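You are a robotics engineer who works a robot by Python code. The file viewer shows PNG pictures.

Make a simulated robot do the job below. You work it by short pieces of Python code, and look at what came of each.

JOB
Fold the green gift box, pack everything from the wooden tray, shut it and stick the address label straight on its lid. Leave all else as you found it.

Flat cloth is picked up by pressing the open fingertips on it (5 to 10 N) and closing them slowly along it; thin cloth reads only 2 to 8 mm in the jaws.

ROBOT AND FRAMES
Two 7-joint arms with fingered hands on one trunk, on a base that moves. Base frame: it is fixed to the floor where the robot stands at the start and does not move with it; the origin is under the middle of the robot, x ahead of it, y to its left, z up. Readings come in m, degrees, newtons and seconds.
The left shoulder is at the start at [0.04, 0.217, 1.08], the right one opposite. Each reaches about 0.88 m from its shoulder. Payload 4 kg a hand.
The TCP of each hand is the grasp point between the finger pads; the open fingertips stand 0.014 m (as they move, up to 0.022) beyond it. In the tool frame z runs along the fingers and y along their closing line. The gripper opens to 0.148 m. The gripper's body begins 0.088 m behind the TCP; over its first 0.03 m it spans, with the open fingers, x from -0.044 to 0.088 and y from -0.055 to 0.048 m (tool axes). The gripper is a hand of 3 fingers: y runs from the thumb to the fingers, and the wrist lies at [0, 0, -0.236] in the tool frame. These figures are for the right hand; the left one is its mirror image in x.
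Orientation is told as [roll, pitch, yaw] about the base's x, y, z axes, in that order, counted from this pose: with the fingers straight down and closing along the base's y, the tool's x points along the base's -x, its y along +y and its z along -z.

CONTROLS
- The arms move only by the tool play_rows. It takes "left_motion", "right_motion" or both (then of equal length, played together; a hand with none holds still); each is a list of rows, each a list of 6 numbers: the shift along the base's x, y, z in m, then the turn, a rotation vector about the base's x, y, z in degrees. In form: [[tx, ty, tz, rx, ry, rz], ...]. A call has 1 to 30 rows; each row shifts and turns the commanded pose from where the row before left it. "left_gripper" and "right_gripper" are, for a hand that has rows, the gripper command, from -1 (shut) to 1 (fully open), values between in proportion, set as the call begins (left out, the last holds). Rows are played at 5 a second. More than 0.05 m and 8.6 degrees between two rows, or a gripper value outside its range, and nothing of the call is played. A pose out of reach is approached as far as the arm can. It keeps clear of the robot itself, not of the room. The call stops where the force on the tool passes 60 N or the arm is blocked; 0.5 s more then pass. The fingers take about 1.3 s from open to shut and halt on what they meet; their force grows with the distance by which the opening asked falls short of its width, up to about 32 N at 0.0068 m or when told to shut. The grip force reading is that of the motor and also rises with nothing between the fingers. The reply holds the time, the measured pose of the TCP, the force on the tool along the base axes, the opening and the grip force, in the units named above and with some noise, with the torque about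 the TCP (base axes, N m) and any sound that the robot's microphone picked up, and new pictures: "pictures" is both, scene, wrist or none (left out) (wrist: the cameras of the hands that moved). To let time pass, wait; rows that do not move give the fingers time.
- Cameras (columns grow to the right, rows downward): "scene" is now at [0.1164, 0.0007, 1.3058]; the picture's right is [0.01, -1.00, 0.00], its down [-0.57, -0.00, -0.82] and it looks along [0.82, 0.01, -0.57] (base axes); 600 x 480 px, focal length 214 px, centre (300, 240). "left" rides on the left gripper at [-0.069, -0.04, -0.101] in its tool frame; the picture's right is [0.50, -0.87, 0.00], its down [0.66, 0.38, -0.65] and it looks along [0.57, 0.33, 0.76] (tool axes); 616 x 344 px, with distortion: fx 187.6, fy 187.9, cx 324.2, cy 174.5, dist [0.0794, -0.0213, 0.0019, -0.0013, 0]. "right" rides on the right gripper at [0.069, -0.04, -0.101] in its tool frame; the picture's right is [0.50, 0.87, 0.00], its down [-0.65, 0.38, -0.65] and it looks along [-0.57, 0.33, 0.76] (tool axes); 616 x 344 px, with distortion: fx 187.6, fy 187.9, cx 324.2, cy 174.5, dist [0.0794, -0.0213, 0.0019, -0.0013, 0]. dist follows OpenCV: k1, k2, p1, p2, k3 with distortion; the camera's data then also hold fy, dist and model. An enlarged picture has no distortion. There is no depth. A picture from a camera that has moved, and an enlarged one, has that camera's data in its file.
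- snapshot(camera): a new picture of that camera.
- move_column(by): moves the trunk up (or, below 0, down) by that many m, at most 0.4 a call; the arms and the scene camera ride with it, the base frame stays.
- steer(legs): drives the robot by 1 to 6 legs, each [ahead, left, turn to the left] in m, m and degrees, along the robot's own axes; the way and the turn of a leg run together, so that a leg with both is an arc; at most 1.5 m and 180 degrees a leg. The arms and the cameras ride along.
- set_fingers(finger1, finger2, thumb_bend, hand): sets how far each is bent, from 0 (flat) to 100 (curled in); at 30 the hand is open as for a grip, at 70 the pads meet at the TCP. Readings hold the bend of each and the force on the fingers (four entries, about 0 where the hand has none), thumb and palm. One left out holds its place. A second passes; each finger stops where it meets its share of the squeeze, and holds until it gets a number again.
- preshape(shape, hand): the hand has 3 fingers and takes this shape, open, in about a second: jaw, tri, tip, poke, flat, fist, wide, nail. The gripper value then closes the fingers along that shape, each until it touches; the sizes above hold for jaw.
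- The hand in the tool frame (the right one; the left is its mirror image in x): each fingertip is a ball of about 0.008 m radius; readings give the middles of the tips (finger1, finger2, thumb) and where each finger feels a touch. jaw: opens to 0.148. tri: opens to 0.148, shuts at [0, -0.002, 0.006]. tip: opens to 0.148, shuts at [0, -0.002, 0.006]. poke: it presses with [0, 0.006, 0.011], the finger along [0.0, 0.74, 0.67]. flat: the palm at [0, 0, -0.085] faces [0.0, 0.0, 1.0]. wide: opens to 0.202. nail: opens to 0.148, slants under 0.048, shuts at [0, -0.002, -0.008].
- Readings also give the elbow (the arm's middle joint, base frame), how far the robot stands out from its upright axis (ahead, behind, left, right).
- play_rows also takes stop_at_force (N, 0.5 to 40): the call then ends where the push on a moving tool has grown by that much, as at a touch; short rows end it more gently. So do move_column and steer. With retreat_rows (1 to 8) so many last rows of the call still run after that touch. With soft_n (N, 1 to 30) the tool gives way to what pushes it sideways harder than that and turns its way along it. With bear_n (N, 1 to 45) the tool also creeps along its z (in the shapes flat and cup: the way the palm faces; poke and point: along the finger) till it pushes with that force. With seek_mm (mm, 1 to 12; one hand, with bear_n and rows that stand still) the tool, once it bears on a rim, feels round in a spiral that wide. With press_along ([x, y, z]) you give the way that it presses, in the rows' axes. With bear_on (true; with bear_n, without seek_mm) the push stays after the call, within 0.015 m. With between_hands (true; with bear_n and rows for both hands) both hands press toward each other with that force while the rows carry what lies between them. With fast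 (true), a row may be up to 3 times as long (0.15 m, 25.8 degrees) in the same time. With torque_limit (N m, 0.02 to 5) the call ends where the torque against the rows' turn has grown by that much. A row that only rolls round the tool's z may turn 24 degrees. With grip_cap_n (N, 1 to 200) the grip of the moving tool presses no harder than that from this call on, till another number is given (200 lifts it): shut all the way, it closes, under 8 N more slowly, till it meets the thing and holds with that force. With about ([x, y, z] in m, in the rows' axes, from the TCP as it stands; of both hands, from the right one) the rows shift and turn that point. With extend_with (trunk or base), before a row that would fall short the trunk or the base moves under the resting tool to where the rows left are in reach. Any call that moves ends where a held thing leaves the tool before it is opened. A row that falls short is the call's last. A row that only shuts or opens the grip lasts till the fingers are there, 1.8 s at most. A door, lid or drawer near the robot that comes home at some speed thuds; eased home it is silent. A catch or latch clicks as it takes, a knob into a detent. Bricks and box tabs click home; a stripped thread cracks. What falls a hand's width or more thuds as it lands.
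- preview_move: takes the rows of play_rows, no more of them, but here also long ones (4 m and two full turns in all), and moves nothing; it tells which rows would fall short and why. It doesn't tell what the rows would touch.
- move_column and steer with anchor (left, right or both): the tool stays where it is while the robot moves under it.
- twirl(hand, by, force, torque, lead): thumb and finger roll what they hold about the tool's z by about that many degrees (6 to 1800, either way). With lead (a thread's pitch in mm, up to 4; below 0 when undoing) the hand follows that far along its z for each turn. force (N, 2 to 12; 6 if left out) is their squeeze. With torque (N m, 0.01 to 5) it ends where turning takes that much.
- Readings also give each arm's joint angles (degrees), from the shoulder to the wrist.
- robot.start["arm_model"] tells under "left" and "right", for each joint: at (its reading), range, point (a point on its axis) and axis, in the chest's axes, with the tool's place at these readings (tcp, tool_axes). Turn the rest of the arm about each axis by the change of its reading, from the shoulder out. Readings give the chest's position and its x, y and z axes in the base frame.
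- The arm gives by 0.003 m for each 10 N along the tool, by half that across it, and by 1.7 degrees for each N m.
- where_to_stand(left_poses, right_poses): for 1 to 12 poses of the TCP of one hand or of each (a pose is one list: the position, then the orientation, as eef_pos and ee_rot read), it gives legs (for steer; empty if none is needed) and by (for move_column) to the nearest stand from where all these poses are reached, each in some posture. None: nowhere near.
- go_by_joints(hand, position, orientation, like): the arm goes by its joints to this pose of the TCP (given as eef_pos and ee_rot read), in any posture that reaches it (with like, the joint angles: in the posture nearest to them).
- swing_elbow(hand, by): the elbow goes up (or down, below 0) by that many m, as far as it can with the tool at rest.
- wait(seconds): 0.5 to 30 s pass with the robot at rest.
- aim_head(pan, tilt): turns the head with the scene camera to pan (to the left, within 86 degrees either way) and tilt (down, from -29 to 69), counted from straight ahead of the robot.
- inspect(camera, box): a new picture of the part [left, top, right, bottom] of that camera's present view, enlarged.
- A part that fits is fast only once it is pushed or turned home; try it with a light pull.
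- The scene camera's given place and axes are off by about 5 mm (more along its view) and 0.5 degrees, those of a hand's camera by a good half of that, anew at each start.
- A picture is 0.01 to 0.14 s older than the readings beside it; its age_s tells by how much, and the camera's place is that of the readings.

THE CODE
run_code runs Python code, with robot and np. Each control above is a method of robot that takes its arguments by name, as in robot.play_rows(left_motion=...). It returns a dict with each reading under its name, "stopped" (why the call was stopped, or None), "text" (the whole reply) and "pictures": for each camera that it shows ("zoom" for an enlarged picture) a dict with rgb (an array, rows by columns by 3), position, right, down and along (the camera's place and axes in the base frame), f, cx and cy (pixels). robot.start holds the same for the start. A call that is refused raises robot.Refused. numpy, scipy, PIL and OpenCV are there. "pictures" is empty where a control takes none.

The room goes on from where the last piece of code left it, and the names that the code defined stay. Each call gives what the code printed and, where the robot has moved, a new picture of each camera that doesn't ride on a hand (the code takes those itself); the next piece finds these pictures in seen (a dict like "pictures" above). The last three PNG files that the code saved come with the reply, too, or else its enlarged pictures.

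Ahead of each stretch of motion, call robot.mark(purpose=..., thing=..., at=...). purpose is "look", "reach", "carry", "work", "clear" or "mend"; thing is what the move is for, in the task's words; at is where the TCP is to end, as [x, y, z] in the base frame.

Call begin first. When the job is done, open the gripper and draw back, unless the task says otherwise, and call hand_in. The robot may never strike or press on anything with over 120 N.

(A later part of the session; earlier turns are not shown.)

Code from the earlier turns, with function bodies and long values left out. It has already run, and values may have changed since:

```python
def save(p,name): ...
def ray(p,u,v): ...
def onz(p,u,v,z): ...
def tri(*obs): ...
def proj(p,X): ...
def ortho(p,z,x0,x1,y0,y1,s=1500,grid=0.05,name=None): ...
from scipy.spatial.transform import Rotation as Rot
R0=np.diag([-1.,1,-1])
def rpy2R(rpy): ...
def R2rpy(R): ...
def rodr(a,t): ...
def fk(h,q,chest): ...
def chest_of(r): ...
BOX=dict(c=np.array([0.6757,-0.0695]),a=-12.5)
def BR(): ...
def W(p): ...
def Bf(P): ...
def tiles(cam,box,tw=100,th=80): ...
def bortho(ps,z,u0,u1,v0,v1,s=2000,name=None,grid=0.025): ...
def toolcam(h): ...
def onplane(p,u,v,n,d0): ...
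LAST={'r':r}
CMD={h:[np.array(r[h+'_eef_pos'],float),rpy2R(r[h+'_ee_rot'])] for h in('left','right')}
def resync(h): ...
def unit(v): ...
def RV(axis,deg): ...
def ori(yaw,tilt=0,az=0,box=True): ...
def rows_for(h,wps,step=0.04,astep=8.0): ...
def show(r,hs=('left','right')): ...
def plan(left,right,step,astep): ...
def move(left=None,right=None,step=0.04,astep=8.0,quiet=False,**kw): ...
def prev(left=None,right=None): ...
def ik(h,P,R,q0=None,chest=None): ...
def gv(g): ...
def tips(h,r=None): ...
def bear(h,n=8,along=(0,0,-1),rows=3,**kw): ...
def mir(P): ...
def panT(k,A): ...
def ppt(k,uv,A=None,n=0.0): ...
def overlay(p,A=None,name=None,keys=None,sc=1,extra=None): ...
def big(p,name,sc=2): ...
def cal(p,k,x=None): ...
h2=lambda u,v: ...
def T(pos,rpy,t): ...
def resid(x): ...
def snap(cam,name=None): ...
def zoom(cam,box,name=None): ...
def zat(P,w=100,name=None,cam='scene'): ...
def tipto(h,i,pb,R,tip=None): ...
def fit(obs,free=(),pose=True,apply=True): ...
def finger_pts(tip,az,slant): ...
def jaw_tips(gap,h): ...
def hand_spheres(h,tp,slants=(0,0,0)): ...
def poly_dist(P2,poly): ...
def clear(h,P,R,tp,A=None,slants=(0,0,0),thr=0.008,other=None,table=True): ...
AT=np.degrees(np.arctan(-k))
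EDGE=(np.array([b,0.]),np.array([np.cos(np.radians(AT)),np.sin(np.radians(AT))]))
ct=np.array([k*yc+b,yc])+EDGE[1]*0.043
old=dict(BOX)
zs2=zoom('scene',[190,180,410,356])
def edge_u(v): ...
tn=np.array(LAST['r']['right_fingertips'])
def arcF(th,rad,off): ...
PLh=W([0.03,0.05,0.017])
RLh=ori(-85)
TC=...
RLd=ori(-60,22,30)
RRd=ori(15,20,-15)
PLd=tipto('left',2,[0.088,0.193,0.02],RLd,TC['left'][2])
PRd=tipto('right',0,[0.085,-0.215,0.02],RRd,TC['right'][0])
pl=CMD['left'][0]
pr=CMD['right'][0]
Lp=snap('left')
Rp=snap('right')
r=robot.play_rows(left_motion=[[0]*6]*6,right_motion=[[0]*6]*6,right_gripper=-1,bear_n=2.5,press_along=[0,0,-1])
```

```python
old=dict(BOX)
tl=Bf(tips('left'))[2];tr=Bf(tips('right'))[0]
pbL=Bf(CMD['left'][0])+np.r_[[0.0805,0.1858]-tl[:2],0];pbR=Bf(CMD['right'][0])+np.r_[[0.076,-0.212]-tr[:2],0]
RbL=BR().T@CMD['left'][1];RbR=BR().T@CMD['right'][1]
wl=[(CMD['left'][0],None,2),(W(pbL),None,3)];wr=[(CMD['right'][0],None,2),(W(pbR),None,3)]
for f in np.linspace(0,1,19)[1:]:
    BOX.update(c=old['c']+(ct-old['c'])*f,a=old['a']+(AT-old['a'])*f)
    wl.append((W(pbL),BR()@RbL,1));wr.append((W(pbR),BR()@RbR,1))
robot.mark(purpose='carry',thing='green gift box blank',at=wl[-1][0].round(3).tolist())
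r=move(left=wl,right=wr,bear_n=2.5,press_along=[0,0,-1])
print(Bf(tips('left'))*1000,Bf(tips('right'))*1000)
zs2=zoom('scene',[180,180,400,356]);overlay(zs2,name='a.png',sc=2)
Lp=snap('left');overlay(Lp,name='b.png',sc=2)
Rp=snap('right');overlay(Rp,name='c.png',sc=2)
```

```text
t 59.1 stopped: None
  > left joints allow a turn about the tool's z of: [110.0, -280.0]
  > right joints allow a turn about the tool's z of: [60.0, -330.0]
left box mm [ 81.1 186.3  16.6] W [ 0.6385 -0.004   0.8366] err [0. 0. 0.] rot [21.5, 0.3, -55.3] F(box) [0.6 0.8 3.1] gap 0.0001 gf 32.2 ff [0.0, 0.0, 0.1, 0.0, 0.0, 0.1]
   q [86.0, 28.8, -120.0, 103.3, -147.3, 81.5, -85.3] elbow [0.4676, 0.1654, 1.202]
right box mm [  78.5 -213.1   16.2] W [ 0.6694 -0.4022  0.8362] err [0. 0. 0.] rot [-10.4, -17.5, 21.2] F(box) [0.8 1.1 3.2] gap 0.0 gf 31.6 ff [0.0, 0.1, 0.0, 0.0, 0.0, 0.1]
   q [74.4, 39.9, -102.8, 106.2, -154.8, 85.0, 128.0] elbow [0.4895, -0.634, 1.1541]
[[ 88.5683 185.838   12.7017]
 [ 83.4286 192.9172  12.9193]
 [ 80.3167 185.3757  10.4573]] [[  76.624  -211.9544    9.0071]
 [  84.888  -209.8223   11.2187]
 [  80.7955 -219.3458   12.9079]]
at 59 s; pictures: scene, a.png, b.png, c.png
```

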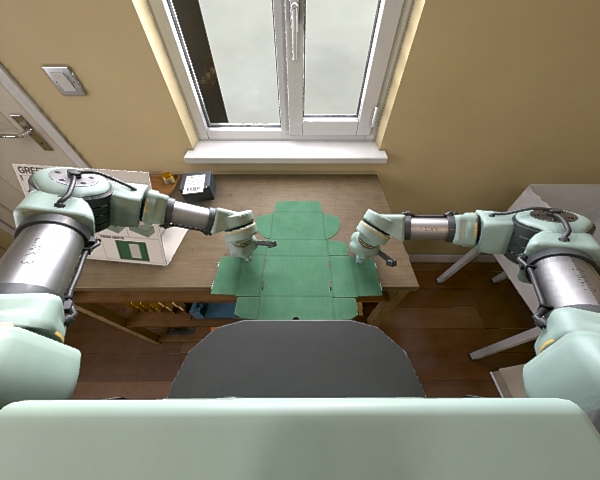

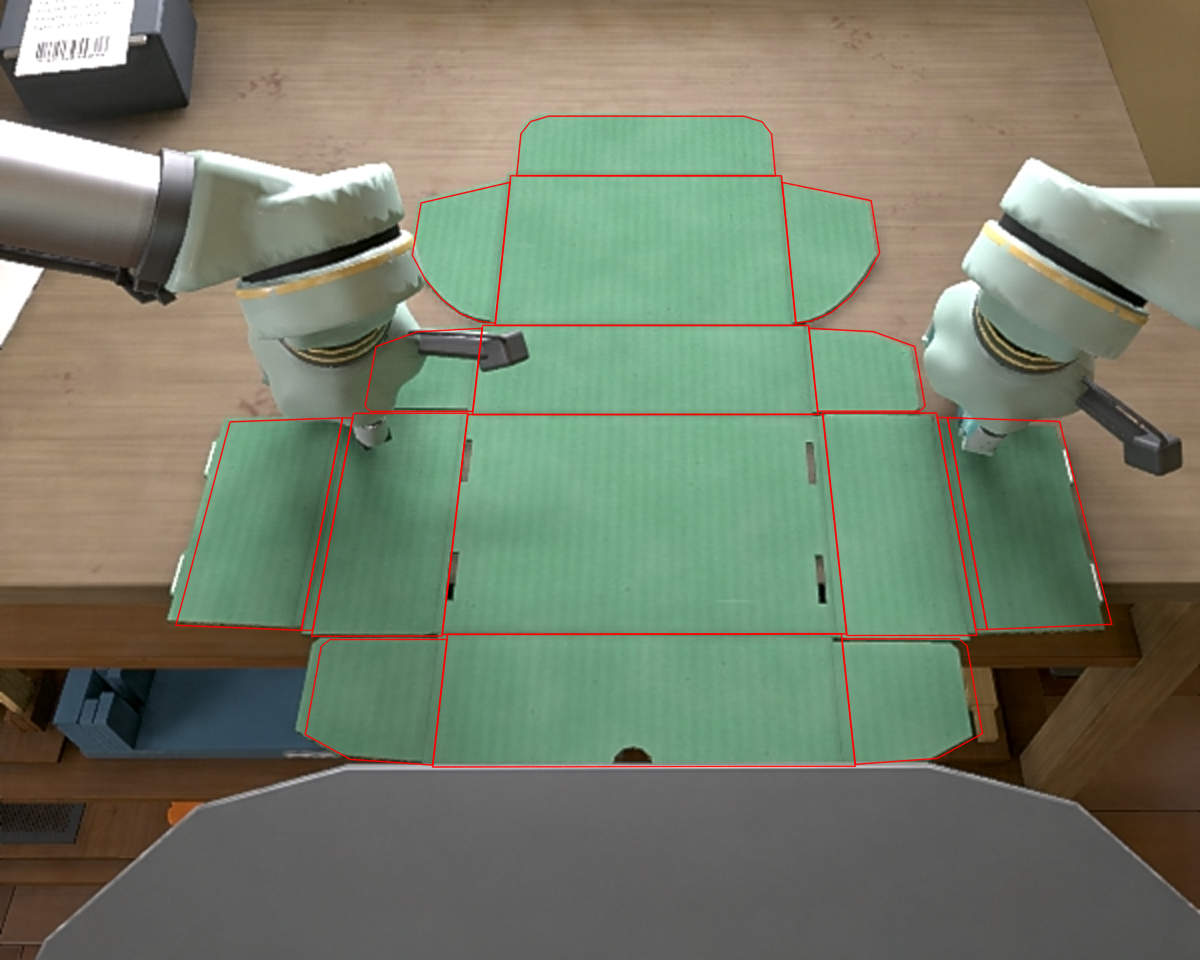

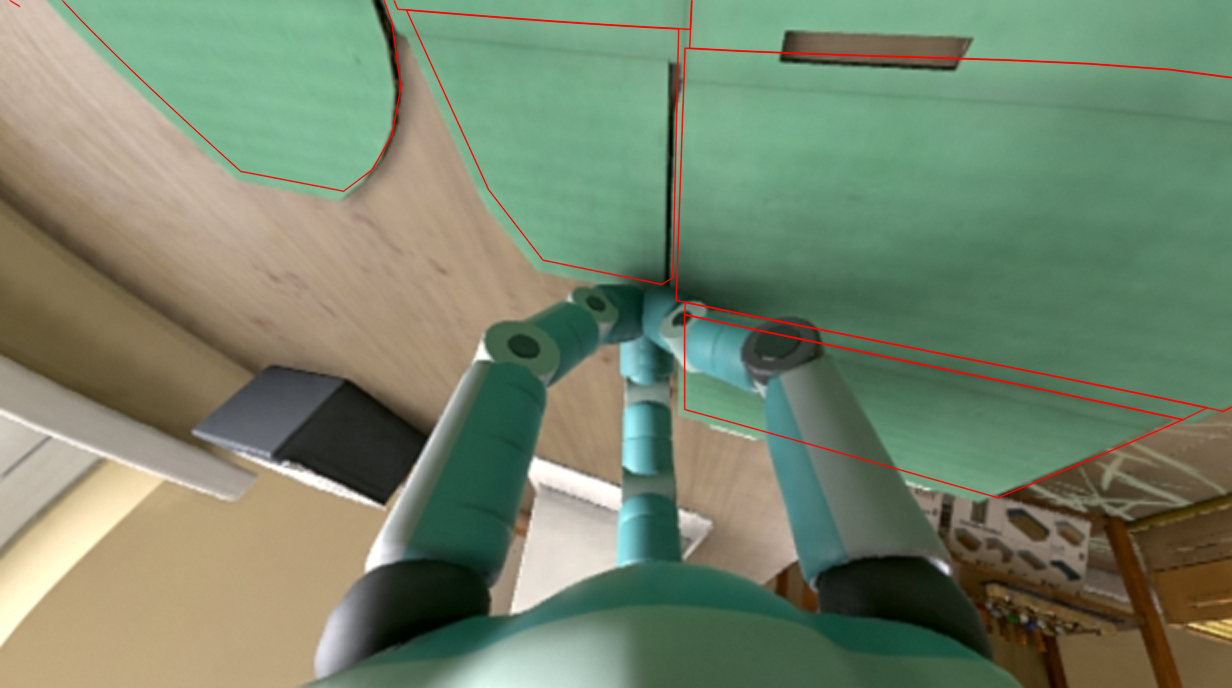

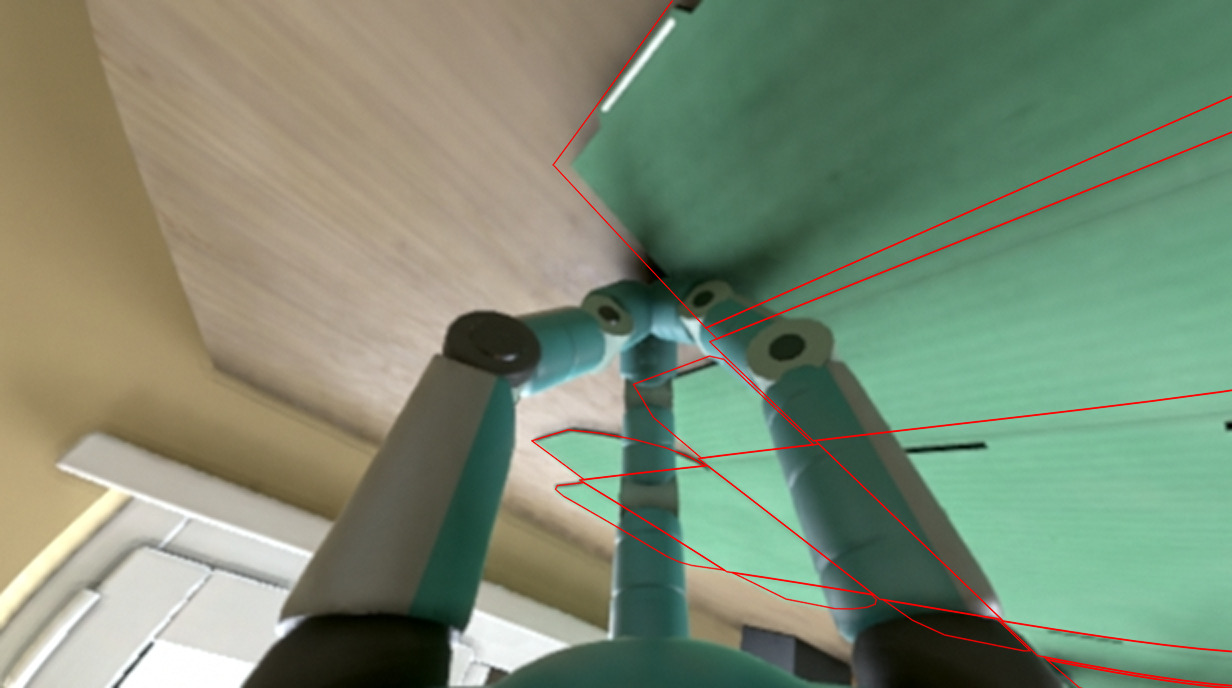

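```python
fit([(zs2,'base',(39,106.7),(467,461),2),(zs2,'base',(-39,106.7),(452,576),2),(zs2,'base',(39,-106.7),(811,463),2),(zs2,'base',(-39,-106.7),(821,579),2),(zs2,'Ri',(-68.5,-264),(1103,626),2),(zs2,'Li',(-68.5,264),(167,620),2),(Lp,'base',(54.2,104.5),(786,31),2),(Lp,'base',(23.7,104.5),(973,38),2),(Lp,'flL',(210,166),(343,199),2),(Rp,'Ri',(68.5,-264),(573,163),2)])
print(edge_u(0.25),edge_u(0),edge_u(-0.25))
UE=edge_u(0)
tj=jaw_tips(0.085,'right');tl=jaw_tips(0.08,'left')
RLv=ori(-90);PLv=W([-0.016,0.01,0.0165])
def lidpose(th,rad=0.116,off=0.0098,v=-0.09):
    c,s=np.cos(np.radians(th)),np.sin(np.radians(th));return np.array([0.074+rad*c+off*s,v,0.001+rad*s-off*c])
def rB(th):
    f=min(th/90,1);return ori(120+90*f*0.9,78,80-0*f) if False else BR()@RV([0,0,1],-8*(1-f)-10*f)@RV([1,0,0],78-8*f)@RV([0,0,1],120+th*0.9)@R0
q=None
for th in(18,30,45,60,75,90,105,112):
    Rk=rB(th);P=tipto('right',0,lidpose(th),Rk,tj[0]);q,e,pts=ik('right',P,Rk,q)
    print(th,clear('right',P,Rk,tj,{'B':th,'flR':2},other=(PLv,RLv,'left',tl)),{k:v for k,v in clear('left',PLv,RLv,tl,{'B':th}).items() if 'base' not in k and 'table' not in k},q.round(0),round(e,4),pts[3],pts[5])
Rk=rB(10);PRi=tipto('right',0,[0.19,-0.20,0.022],Rk,tj[0])
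prev(left=[(CMD['left'][0]+[0,0,0.03],None),(PLv+[0,0,0.02],RLv)],right=[(CMD['right'][0]+[0,0,0.05],None),(PRi+[0,0,0.04],Rk),(PRi,Rk)])
```

```text
pose [ 0.5724 -0.1917] 4.23 {} res mm [0.9 0.5 0.9 0.9 1.6 0.7 1.6 1.7 1.2 1.8]
-0.04506821496399532 -0.042556148199975545 -0.04004408143595577
18 {'f12-lid': 0, 'f13-lid': -4, 'f1tip-lid': 0, 'f11-flR': -5, 'f12-flR': -6, 'f13-flR': -4, 'f1tip-flR': 6} {'thtip-F': 4} [  66.   26. -102.   43. -157.  -70.  124.] 0.0 [ 0.506  -0.5576  1.0956] [ 0.7356 -0.4895  0.9515]
30 {'f12-lid': 0, 'f13-lid': -4, 'f1tip-lid': 0, 'f11-flR': -6, 'f12-flR': -7, 'f13-flR': -4, 'f1tip-flR': 6} {'thtip-F': 4} [  68.   33. -101.   58. -164.  -59.  113.] 0.0 [ 0.4992 -0.5935  1.1135] [ 0.718  -0.4882  0.9752]
45 {'f12-lid': 0, 'f13-lid': -4, 'f1tip-lid': 0, 'f11-flR': -9, 'f12-flR': -7, 'f13-flR': -5, 'f1tip-flR': 6} {'thtip-F': 4} [  72.   38. -106.   72. -164.  -49.   95.] 0.0 [ 0.4921 -0.6256  1.1399] [ 0.6905 -0.4877  0.9996]
60 {'f12-lid': -1, 'f13-lid': -4, 'f1tip-lid': 0, 'f11-flR': -11, 'f12-flR': -7, 'f13-flR': -5, 'f1tip-flR': 6} {'thtip-F': 4} [  76.   43. -110.   84. -164.  -40.   78.] 0.0 [ 0.4826 -0.6506  1.1608] [ 0.6588 -0.4885  1.0169]
75 {'f12-lid': 0, 'f13-lid': -4, 'f1tip-lid': -1, 'f11-flR': -10, 'f12-flR': -6, 'f13-flR': -4, 'f1tip-flR': 6} {'thtip-F': 4} [  78.   47. -113.   94. -164.  -32.   59.] 0.0 [ 0.471  -0.6709  1.1741] [ 0.6248 -0.4905  1.0262]
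90 {'f12-lid': 0, 'f13-lid': -3, 'f1tip-lid': -1, 'f11-flR': -8, 'f12-flR': -5, 'f13-flR': -3, 'f1tip-flR': 6} {'thtip-F': 4} [  79.   50. -116.  102. -164.  -26.   41.] 0.0 [ 0.4583 -0.6874  1.1788] [ 0.5905 -0.4935  1.0271]
105 {'f12-lid': 1, 'f13-lid': -2, 'f1tip-lid': -1, 'f11-flR': -2, 'f12-flR': -3, 'f13-flR': -2, 'f1tip-flR': 5, 'body-flR': 8, 'th3-other': 8, 'thtip-other': 7} {'thtip-F': 4, 'body-lid': -4, 'body-tuck': -25} [  76.   53. -115.  107. -164.  -22.   22.] 0.0 [ 0.4424 -0.7014  1.1687] [ 0.5593 -0.4998  1.0145]
112 {'f12-lid': 1, 'f13-lid': -2, 'f1tip-lid': -1, 'f11-flR': 2, 'f12-flR': -2, 'f13-flR': -2, 'f1tip-flR': 5, 'body-flR': 7, 'th2-other': -5, 'th3-other': -12, 'thtip-other': -14} {'thtip-F': 4, 'f11-lid': 4, 'body-lid': -28, 'f21-lid': 4, 'body-tuck': -39} [  73.   54. -114.  108. -164.  -21.   13.] 0.0 [ 0.4351 -0.7065  1.1616] [ 0.5461 -0.5027  1.006 ]
right hand would fall short: row 6 (row 6: the arm is stretched; short by 0.01 m and 0.0 degrees; the last pose is in reach with the trunk moved by -0.05 m; with extend_with the robot looks for a place from which the rows are in reach)
left fingertips at the last pose, as now bent (base frame): [[0.561, -0.187, 0.849], [0.559, -0.178, 0.849], [0.552, -0.183, 0.85]]
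right fingertips at the last pose, as now bent (base frame): [[0.769, -0.367, 0.884], [0.764, -0.365, 0.891], [0.774, -0.366, 0.893]]
at 59 s; pictures: scene
```

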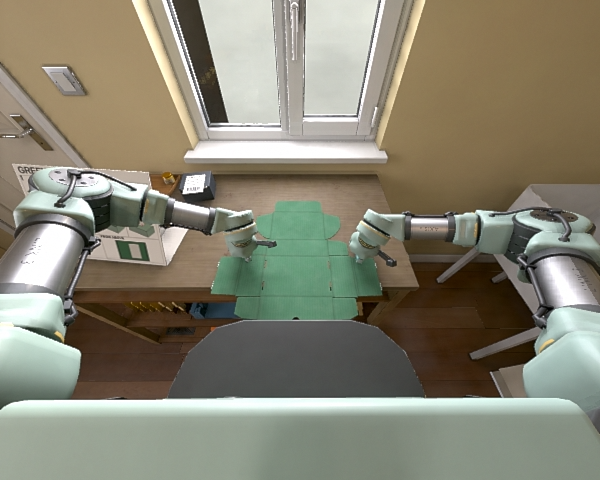

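```python
def rB(th):
    f=min(th/90,1.2);az=-25+13*f
    return BR()@RV([0,0,1],az)@RV([1,0,0],76-8*min(f,1))@RV([0,0,1],120+th*0.85)@R0
for th in(18,30,45,60,75,90,105,112):
    Rk=rB(th);P=tipto('right',0,lidpose(th,0.125-0.02*min(th/90,1),v=-0.092),Rk,tj[0])
    print(th,clear('right',P,Rk,tj,{'B':th,'flR':8},other=(PLv,RLv,'left',tl)))
Rk=rB(10);PRi=tipto('right',0,[0.16,-0.205,0.022],Rk,tj[0])
wr=[(CMD['right'][0]+[0,0,0.05],None),(PRi+[0,0,0.04],Rk),(PRi,Rk)]+[(tipto('right',0,lidpose(th,0.125-0.02*min(th/90,1),v=-0.092),rB(th),tj[0]),rB(th)) for th in(15,30,45,60,75,90,105)]
prev(right=wr)
```

```text
18 {'f12-lid': 0, 'f13-lid': -4, 'f1tip-lid': 0, 'f11-flR': -4, 'f12-flR': -8, 'f13-flR': -5, 'f1tip-flR': 5}
30 {'f12-lid': 0, 'f13-lid': -5, 'f1tip-lid': 0, 'f11-flR': -7, 'f12-flR': -9, 'f13-flR': -6, 'f1tip-flR': 5}
45 {'f12-lid': 0, 'f13-lid': -5, 'f1tip-lid': 0, 'f11-flR': -10, 'f12-flR': -9, 'f13-flR': -6, 'f1tip-flR': 5}
60 {'f12-lid': 0, 'f13-lid': -5, 'f1tip-lid': 0, 'f11-flR': -9, 'f12-flR': -9, 'f13-flR': -6, 'f1tip-flR': 4}
75 {'f12-lid': 1, 'f13-lid': -4, 'f1tip-lid': -1, 'f11-flR': -8, 'f12-flR': -7, 'f13-flR': -5, 'f1tip-flR': 4, 'f2tip-other': 8}
90 {'f12-lid': 1, 'f13-lid': -3, 'f1tip-lid': -1, 'f11-flR': -3, 'f12-flR': -5, 'f13-flR': -3, 'f1tip-flR': 4}
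105 {'f12-lid': 2, 'f13-lid': -2, 'f1tip-lid': -1, 'f11-flR': 6, 'f12-flR': -2, 'f13-flR': -2, 'f1tip-flR': 4, 'body-flR': 6}
112 {'f12-lid': 3, 'f13-lid': -1, 'f1tip-lid': -1, 'f12-flR': -1, 'f13-flR': -1, 'f1tip-flR': 4, 'body-flR': 7, 'th2-other': -2, 'th3-other': -8, 'thtip-other': -9}
every row is in reach
right fingertips at the last pose, as now bent (base frame): [[0.59, -0.275, 0.923], [0.582, -0.276, 0.919], [0.582, -0.273, 0.929]]
at 59 s; pictures: scene
```

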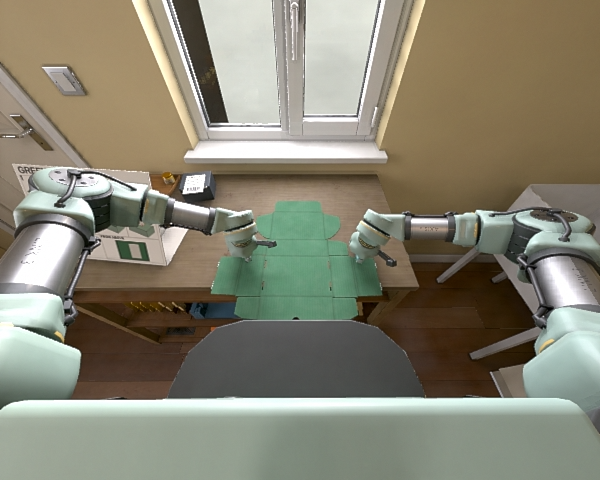

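```python
def frame(d,low,i,h='right'):
    """tool rotation (box axes in) with z along d and finger i lying toward 'low'"""
    s=1 if h=='right' else -1;az=np.radians((90-60*s,90+60*s,-90)[i]);z=unit(d);e=unit(np.array(low,float)-z*(z@low));f=np.cross(z,e)
    x=e*np.cos(az)-f*np.sin(az);y=e*np.sin(az)+f*np.cos(az)
    return BR()@np.array([x,y,z]).T
def rB(th):
    t=np.radians(th);e=np.array([np.cos(t),0,np.sin(t)]);n=np.array([-np.sin(t),0,np.cos(t)])
    g=np.radians(np.interp(th,[10,55,90,115],[25,0,-12,-12]));dl=np.interp(th,[10,30,115],[0.27,0.17,0.15])
    return frame(np.cos(g)*np.array([0,1,0])+np.sin(g)*e-dl*n,-n,0)
def pB(th): return tipto('right',0,lidpose(th,0.125-0.02*min(th/90,1),0.012,v=-0.092),rB(th),tj[0])
for th in(18,30,45,60,75,90,105,112): print(th,clear('right',pB(th),rB(th),tj,{'B':th,'flR':8},other=(PLv,RLv,'left',tl),thr=0.005))
Rk=rB(10);PRi=tipto('right',0,[0.16,-0.205,0.026],Rk,tj[0]);print(clear('right',PRi,Rk,tj,thr=0.02))
wr=[(CMD['right'][0]+[0.002,0,0.04],None,3),(PRi+[-0.02,-0.01,0.06],Rot.from_rotvec(Rot.from_matrix(Rk@CMD['right'][1].T).as_rotvec()*0.8).as_matrix()@CMD['right'][1],14),(PRi,Rk,5)]
prev(right=[w[:2] for w in wr]+[(pB(th),rB(th)) for th in(15,30,45,60,75,90,105)])
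```

```text
18 {'f12-lid': 2, 'f13-lid': 0, 'f1tip-lid': 2, 'f12-flR': -2, 'f13-flR': -1}
30 {'f12-lid': 4, 'f13-lid': 1, 'f1tip-lid': 2, 'f12-flR': -1, 'f13-flR': 0}
45 {'f12-lid': 4, 'f13-lid': 1, 'f1tip-lid': 2, 'f12-flR': -1, 'f13-flR': 0}
60 {'f12-lid': 4, 'f13-lid': 0, 'f1tip-lid': 2, 'f12-flR': -1, 'f13-flR': 0}
75 {'f12-lid': 4, 'f13-lid': 0, 'f1tip-lid': 1, 'f12-flR': -1, 'f13-flR': 0}
90 {'f12-lid': 4, 'f13-lid': 0, 'f1tip-lid': 1, 'f12-flR': -1, 'f13-flR': -1}
105 {'f12-lid': 3, 'f13-lid': 0, 'f1tip-lid': 1, 'f12-flR': -2, 'f13-flR': -1, 'th2-other': 3, 'th3-other': -2, 'thtip-other': -3}
112 {'f12-lid': 3, 'f13-lid': 0, 'f1tip-lid': 1, 'f12-flR': -2, 'f13-flR': -1, 'th2-other': -5, 'th3-other': -12, 'thtip-other': -13}
{'f11-table': 9, 'f12-table': 13, 'f13-table': 19, 'f1tip-table': 17}
every row is in reach
right fingertips at the last pose, as now bent (base frame): [[0.594, -0.276, 0.91], [0.588, -0.276, 0.904], [0.585, -0.275, 0.913]]
at 59 s; pictures: scene
```

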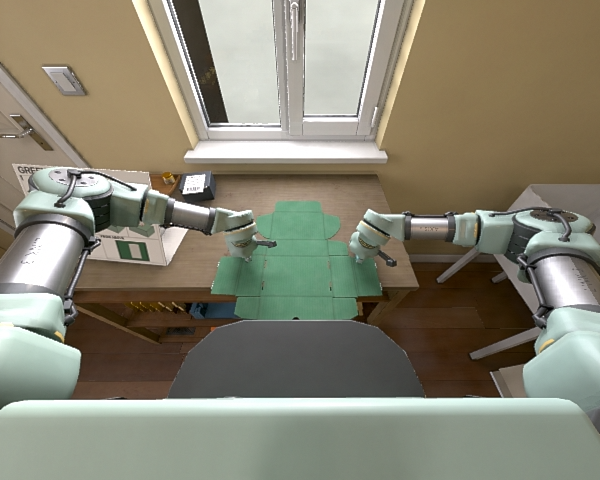

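```python
PLv=W([-0.0165,0.03,0.0165])
robot.mark(purpose='reach',thing='base and lid edge of the green gift box',at=PLv.round(3).tolist())
r=move(left=[(CMD['left'][0]+[0.002,0.002,0.04],None,3),(PLv+[0,0,0.04],RLv,14),(PLv+[0,0,0.014],RLv,5)],right=wr,left_gripper=gv(0.08),right_gripper=gv(0.085))
resync('left');resync('right')
print(Bf(tips('left'))*1000,Bf(tips('right'))*1000)
Lp=snap('left');overlay(Lp,name='a.png',sc=2)
Rp=snap('right');overlay(Rp,name='b.png',sc=2)
```

```text
t 64.9 stopped: None
  > left joints allow a turn about the tool's z of: [70.0, -320.0]
  > right joints allow a turn about the tool's z of: [70.0, -290.0]
left box mm [-15.6  28.2  28.5] W [ 0.5548 -0.1647  0.8485] err [ 1.  -1.7 -2. ] rot [-0.4, -0.1, -85.4] F(box) [-0.3 -0.7  0. ] gap 0.0795 gf 0.0 ff [0.1, 0.0, 0.0, 0.1, 0.0, 0.1]
   q [86.4, 15.7, -114.5, 103.3, -121.9, 78.0, -111.9] elbow [0.5007, 0.0834, 1.2037]
right box mm [ 152.1 -200.5   74.8] W [ 0.7389 -0.3804  0.8948] err [-2.1 -2.3 -1.3] rot [-73.4, -49.3, 144.5] F(box) [0.4 0.1 0.3] gap 0.0845 gf 0.0 ff [0.0, 0.1, 0.0, 0.0, 0.1, 0.0]
   q [68.0, 46.7, -113.4, 69.2, -133.7, -51.8, 102.5] elbow [0.4538, -0.6738, 1.1266]
[[  8.1225 -11.7509  22.8061]
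 [  7.8979  69.9499  23.0614]
 [-63.5347  27.4872  22.6353]] [[ 157.3799 -207.4388   25.7986]
 [ 114.8978 -170.2517   91.8758]
 [ 192.6372 -207.4009  106.0825]]
at 65 s; pictures: scene, a.png, b.png
```

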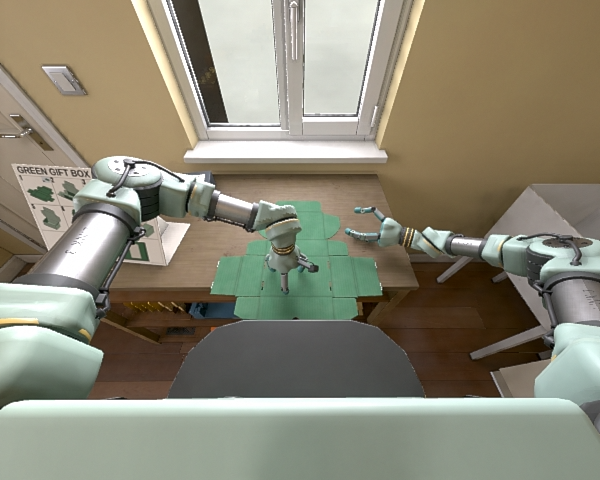

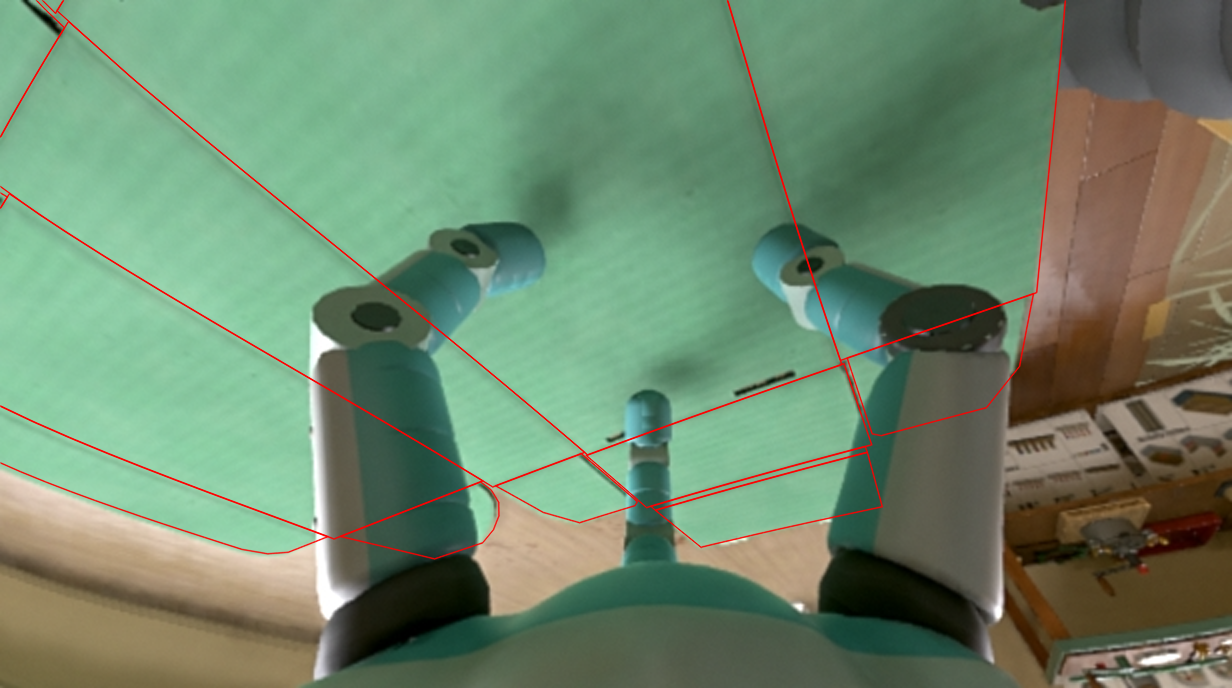

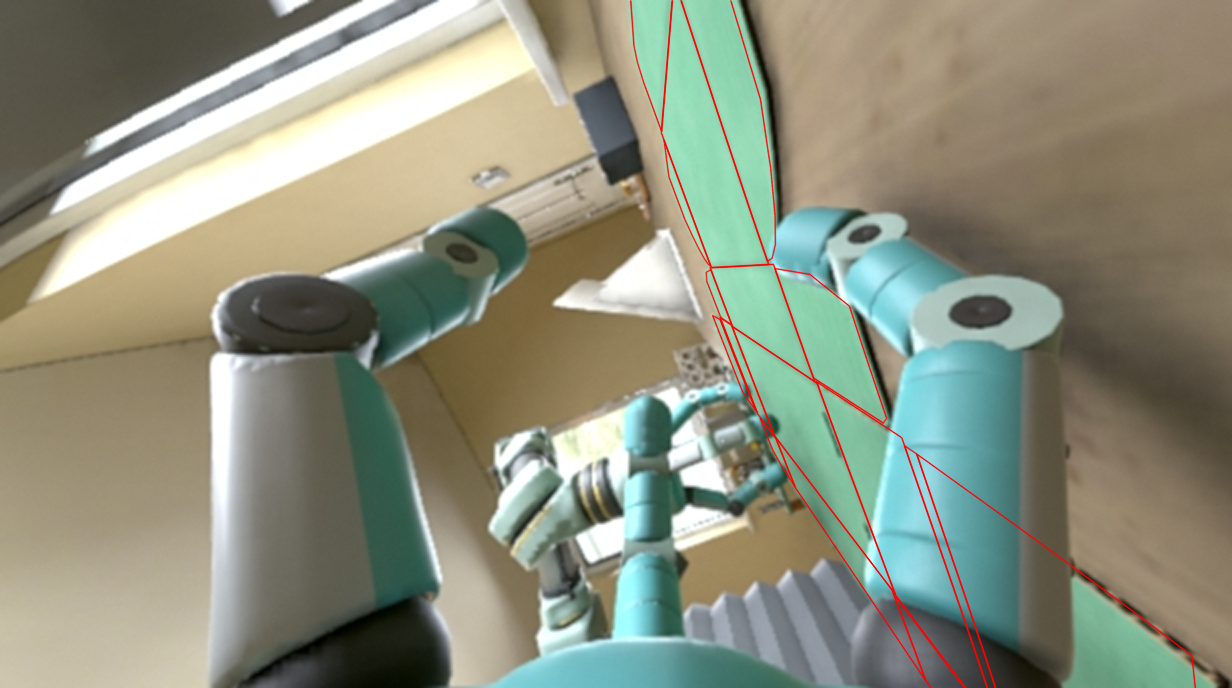

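```python
def rot_about(P,R,c,axis,deg):
    Q=RV(axis,deg);return c+Q@(P-c),Q@R
eax=np.array([-EDGE[1][1],EDGE[1][0],0]);ec=W([edge_u(0.03),0.03,0.0])
p0=CMD['left'][0]+[0,0,-0.012];Rl0=CMD['left'][1].copy()
robot.mark(purpose='work',thing='tip the green gift box blank on the bench edge',at=rot_about(p0,Rl0,ec,eax,-12)[0].round(3).tolist())
r=move(left=[(p0-[0,0,0.004],None,5)],stop_at_force=3,quiet=True)
p0=CMD['left'][0].copy();print(Bf(p0))
r=move(left=[(*rot_about(p0,Rl0,ec,eax,-a),1) for a in np.linspace(0,12,9)],bear_n=6,press_along=[0,0,-1],bear_on=True)
print(Bf(tips('left'))*1000)
Rp=snap('right');big(Rp,'a.png')
zs2=zoom('scene',[180,160,400,336]);overlay(zs2,name='b.png',sc=2)
```

```text
[-0.0157  0.0293  0.0182]
t 69.0 stopped: None
  > left joints allow a turn about the tool's z of: [100.0, -290.0]
left box mm [-21.1  29.5  22.6] W [ 0.5492 -0.1638  0.8426] err [0. 0. 0.] rot [11.3, -0.1, -85.5] F(box) [ 0.7 -0.7  7.9] gap 0.079 gf 0.0 ff [0.0, 1.5, 0.0, 0.0, 6.4, 0.1]
   q [86.4, 14.9, -118.7, 112.9, -140.7, 79.4, -95.4] elbow [0.5029, 0.0841, 1.2011]
[[  3.8135 -12.4669  21.9043]
 [  3.0468  71.2309  22.0917]
 [-65.8119  29.3814   7.9577]]
at 69 s; pictures: scene, a.png, b.png
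```

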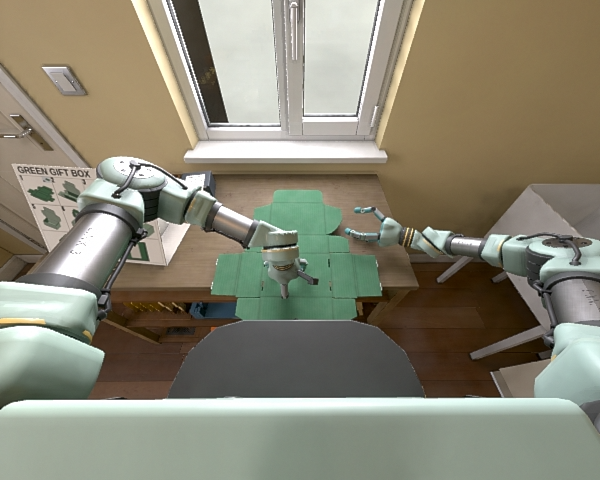

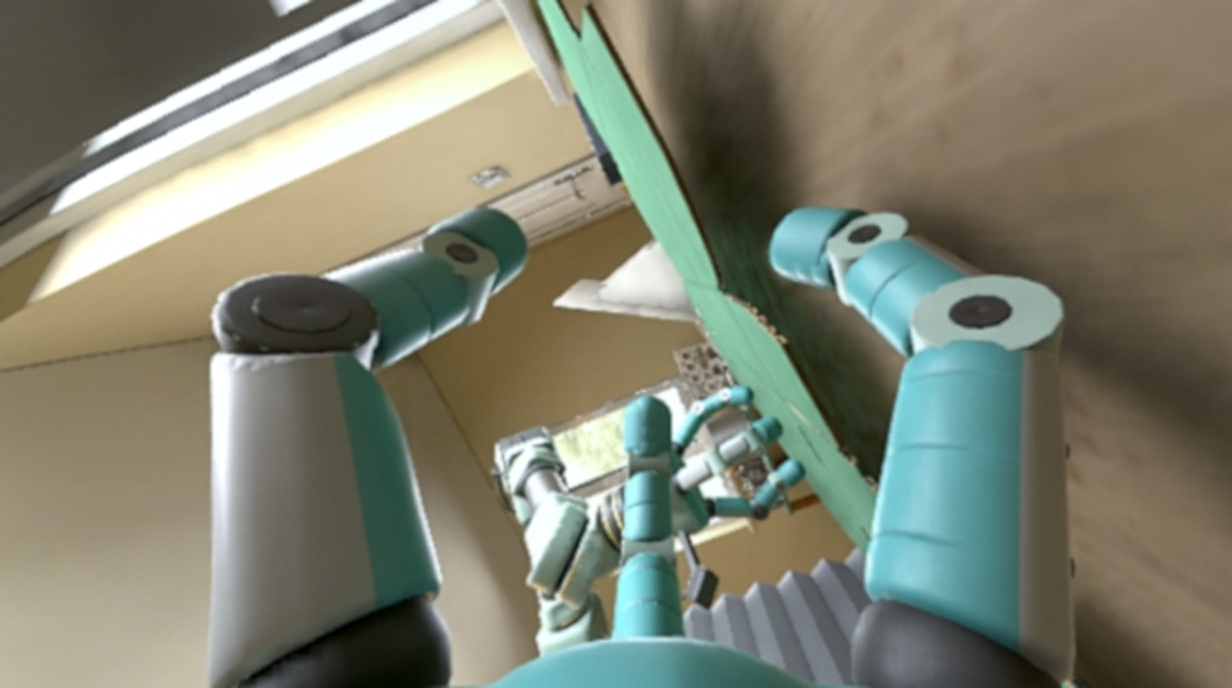

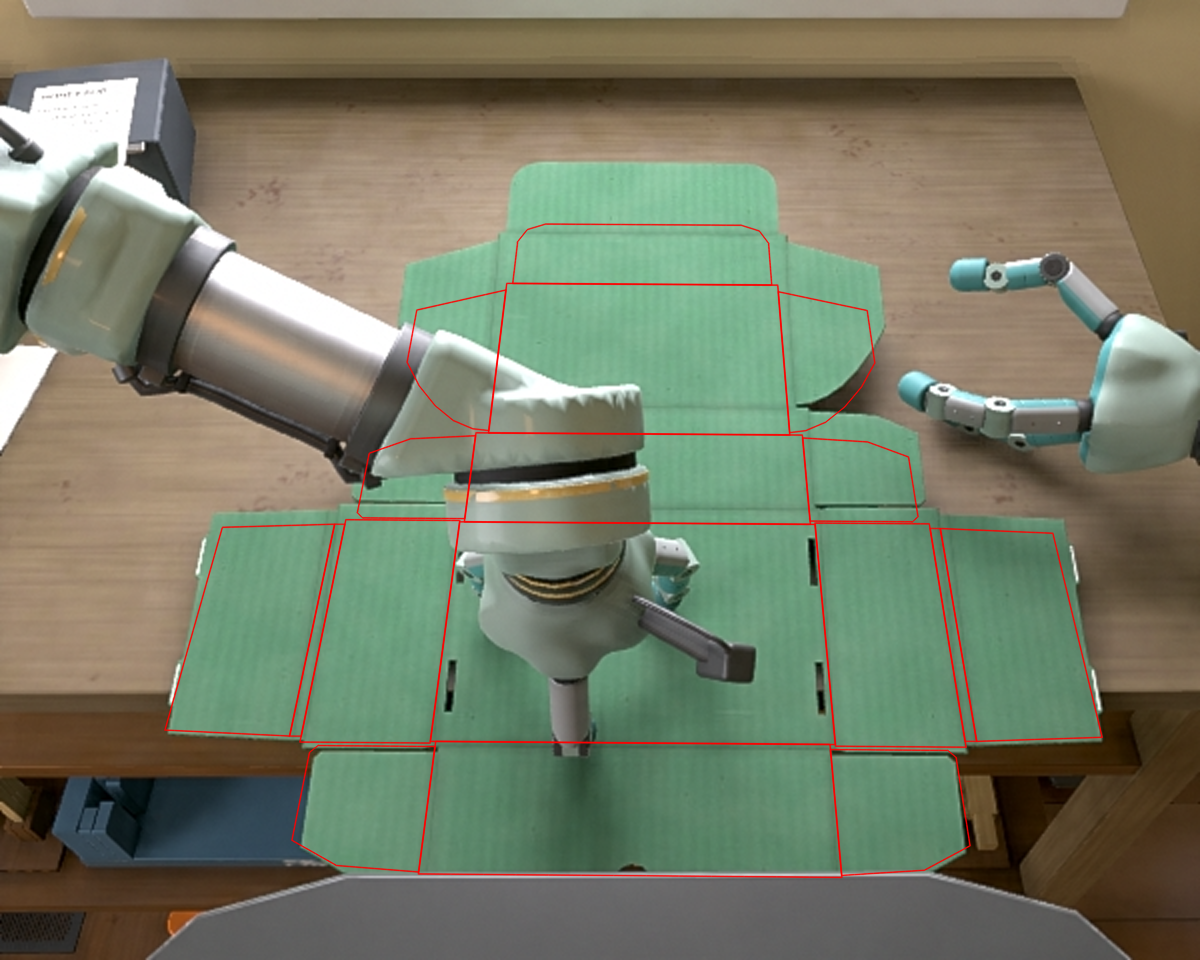

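```python
Rk=rB(10)
Pin=tipto('right',0,[0.198,-0.088,0.0245],Rk,tj[0])
robot.mark(purpose='reach',thing='under the lid of the green gift box',at=Pin.round(3).tolist())
r=move(right=[(Pin,Rk,8)])
print(Bf(tips('right'))*1000)
Rp=snap('right');big(Rp,'a.png')
robot.mark(purpose='work',thing='hold down the base of the green gift box',at=p0.round(3).tolist())
r=move(left=[(*rot_about(p0,Rl0,ec,eax,-a),1) for a in np.linspace(12,-1,9)[1:]],bear_n=12,press_along=[0,0,-1],bear_on=True)
print(Bf(tips('left'))*1000);show(r,['right'])
Rp=snap('right');overlay(Rp,{'B':15},name='b.png',sc=2)
zs2=zoom('scene',[180,160,400,336]);overlay(zs2,{'B':15},name='c.png',sc=2)
```

```text
t 71.3 stopped: None
  > right joints allow a turn about the tool's z of: [80.0, -280.0]
right box mm [191.5 -80.4  72.1] W [ 0.7693 -0.2577  0.8921] err [-0.9  0.9 -2.5] rot [-73.4, -49.3, 144.5] F(box) [-0.5 -1.2 -0.5] gap 0.0847 gf 0.0 ff [0.9, 0.0, 0.0, 0.1, 0.1, 0.1]
   q [68.0, 33.5, -110.6, 66.6, -130.9, -39.4, 95.6] elbow [0.4934, -0.5996, 1.1093]
[[197.7203 -86.9387  21.2924]
 [154.2658 -50.1284  89.1758]
 [232.0052 -87.2776 103.3825]]
t 73.5 stopped: None
  > left joints allow a turn about the tool's z of: [60.0, -320.0]
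left box mm [-14.   30.8  17.6] W [ 0.5562 -0.162   0.8376] err [0. 0. 0.] rot [-0.4, 0.0, -85.2] F(box) [-0.5  2.3 11.2] gap 0.0802 gf 0.0 ff [4.9, 7.1, 0.1, 0.0, 0.0, 0.0]
   q [85.5, 15.3, -115.4, 101.9, -121.9, 76.7, -111.8] elbow [0.5028, 0.0841, 1.1973]
[[ 10.4769 -11.0625  11.8319]
 [  9.3473  72.6305  12.234 ]
 [-61.9321  30.0195  12.5345]]
t 73.5 stopped: None
  > left joints allow a turn about the tool's z of: [60.0, -320.0]
right box mm [191.1 -79.8  72. ] W [ 0.7689 -0.2572  0.892 ] err [-1.3  1.4 -2.6] rot [-73.8, -49.4, 144.8] F(box) [-0.9 -0.  -3.8] gap 0.0854 gf 0.0 ff [3.0, 0.0, 0.1, 0.0, 0.0, 0.0]
   q [67.7, 33.4, -110.5, 66.3, -130.8, -39.9, 95.7] elbow [0.4947, -0.5996, 1.1081]
at 74 s; pictures: scene, a.png, b.png, c.png
```

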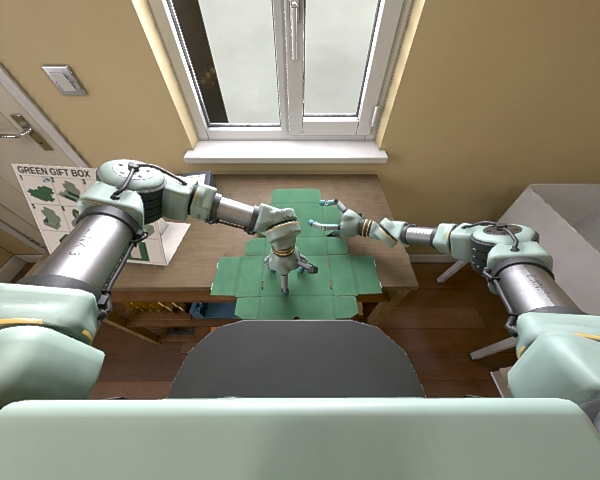

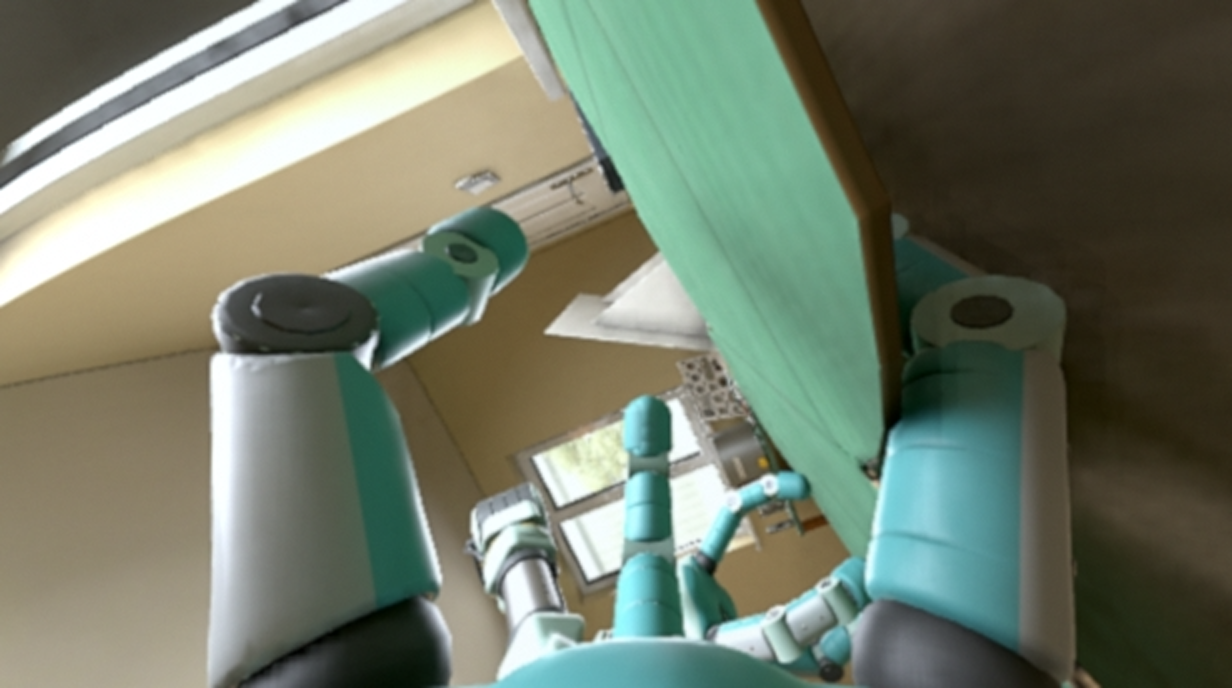

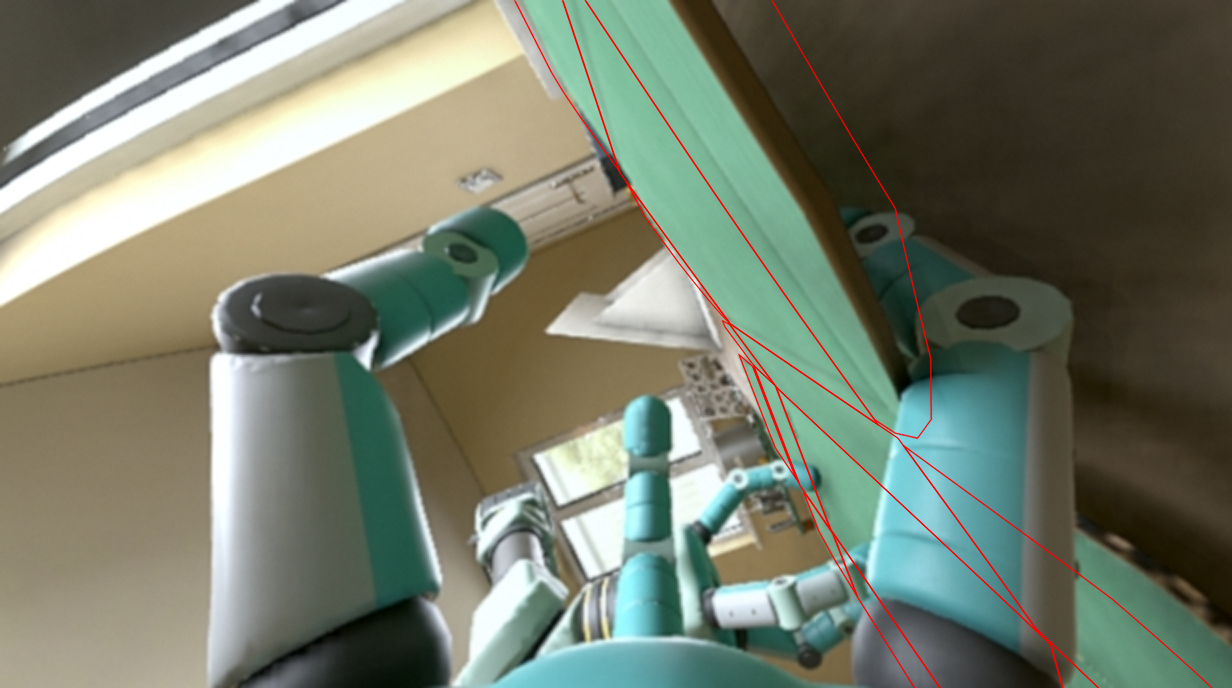

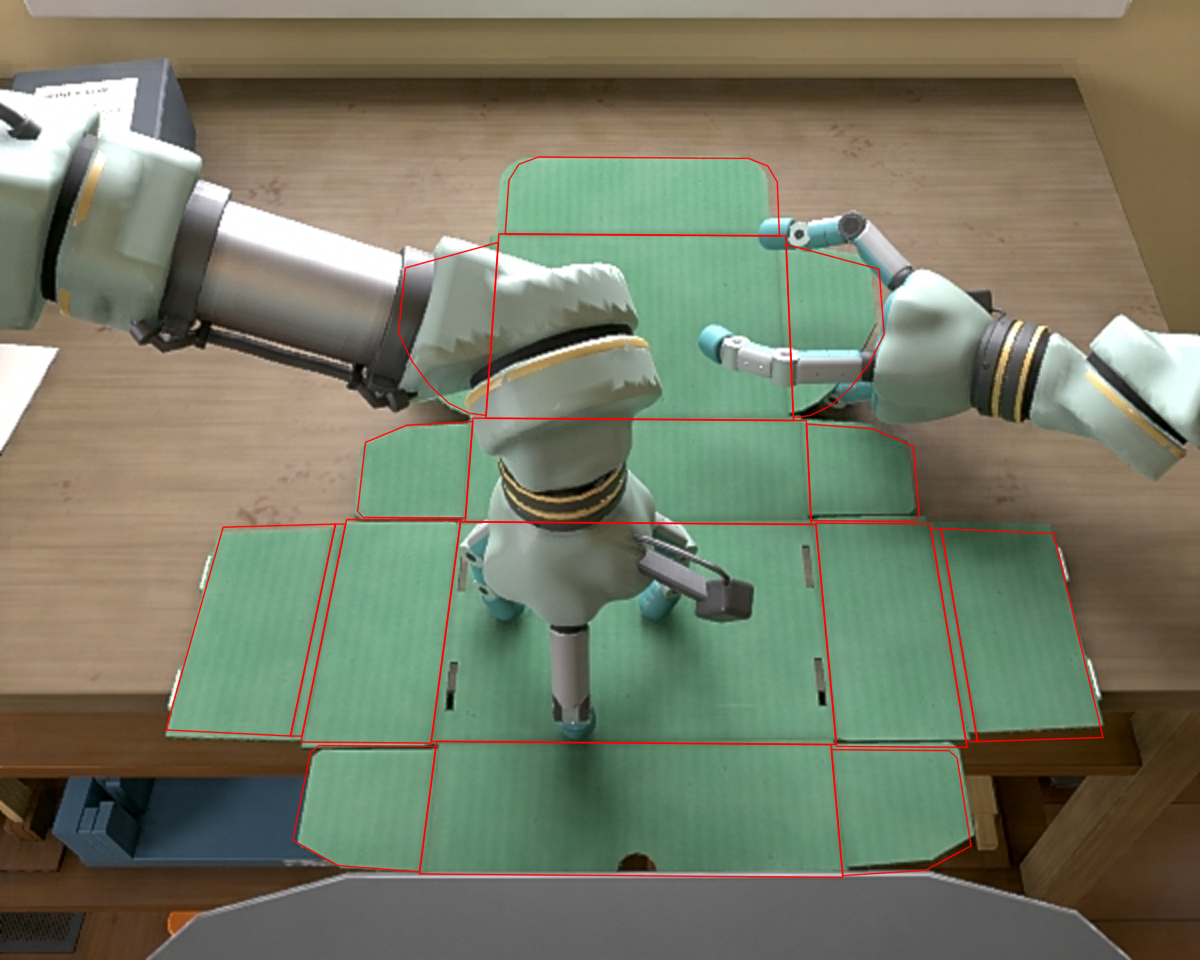

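```python
r=bear('left',22)
print(Bf(tips('left'))*1000)
fit([(zs2,'base',(-39,106.7),(452,686),2),(zs2,'base',(39,-106.7),(808,566),2),(zs2,'base',(-39,-106.7),(820,681),2),(zs2,'Ri',(-68.5,-264),(1102,726),2),(zs2,'Li',(-68.5,264),(165,735),2)])
resync('right')
robot.mark(purpose='work',thing='fold up the back wall of the green gift box',at=pB(110).round(3).tolist())
r=move(right=[(pB(th),rB(th),1) for th in np.linspace(20,70,11)]+[(pB(70),rB(70),3)])
show(r,['left'])
Rp=snap('right');overlay(Rp,{'B':70},name='b.png',sc=2)
zs2=zoom('scene',[180,140,400,316]);overlay(zs2,{'B':70},name='c.png',sc=2)
```

```text
t 74.3 stopped: None
  > left joints allow a turn about the tool's z of: [60.0, -320.0]
left box mm [-13.6  30.4  17.3] W [ 0.5566 -0.1624  0.8373] err [0. 0. 0.] rot [0.0, 0.0, -85.2] F(box) [-2.   3.1 21.5] gap 0.0803 gf 0.0 ff [8.5, 12.3, 0.1, 0.1, 0.0, 0.0]
   q [85.4, 15.1, -115.6, 101.7, -122.3, 76.7, -111.5] elbow [0.5035, 0.0844, 1.2003]
[[ 10.976  -10.4895  11.3   ]
 [  9.0387  73.6954  11.9   ]
 [-61.5262  29.5914  11.9   ]]
pose [ 0.5738 -0.1917] 5.33 {} res mm [0.7 0.4 0.2 0.3 0.8]
t 77.5 stopped: None
  > right joints allow a turn about the tool's z of: [130.0, -230.0]
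right box mm [ 76.4 -90.7 117.6] W [ 0.6583 -0.2749  0.9376] err [ 1.6 -0.6  0.7] rot [-82.2, 10.6, 179.5] F(box) [ 2.2 -0.2 -1.8] gap 0.0845 gf 0.0 ff [2.8, 0.0, 0.1, 0.0, 0.1, 0.1]
   q [72.5, 42.6, -113.7, 79.7, -145.7, -54.7, 49.2] elbow [0.4784, -0.6504, 1.1416]
t 77.5 stopped: None
  > right joints allow a turn about the tool's z of: [130.0, -230.0]
left box mm [-15.   31.1  17.2] W [ 0.556  -0.1621  0.8372] err [-0.6  0.3 -0.1] rot [0.0, 0.4, -85.1] F(box) [-4.   2.3 22.5] gap 0.0803 gf 0.0 ff [8.1, 13.4, 0.0, 0.0, 0.0, 0.0]
   q [85.6, 15.0, -115.6, 101.8, -122.2, 76.9, -111.4] elbow [0.5035, 0.0844, 1.2003]
at 78 s; pictures: scene, b.png, c.png
```

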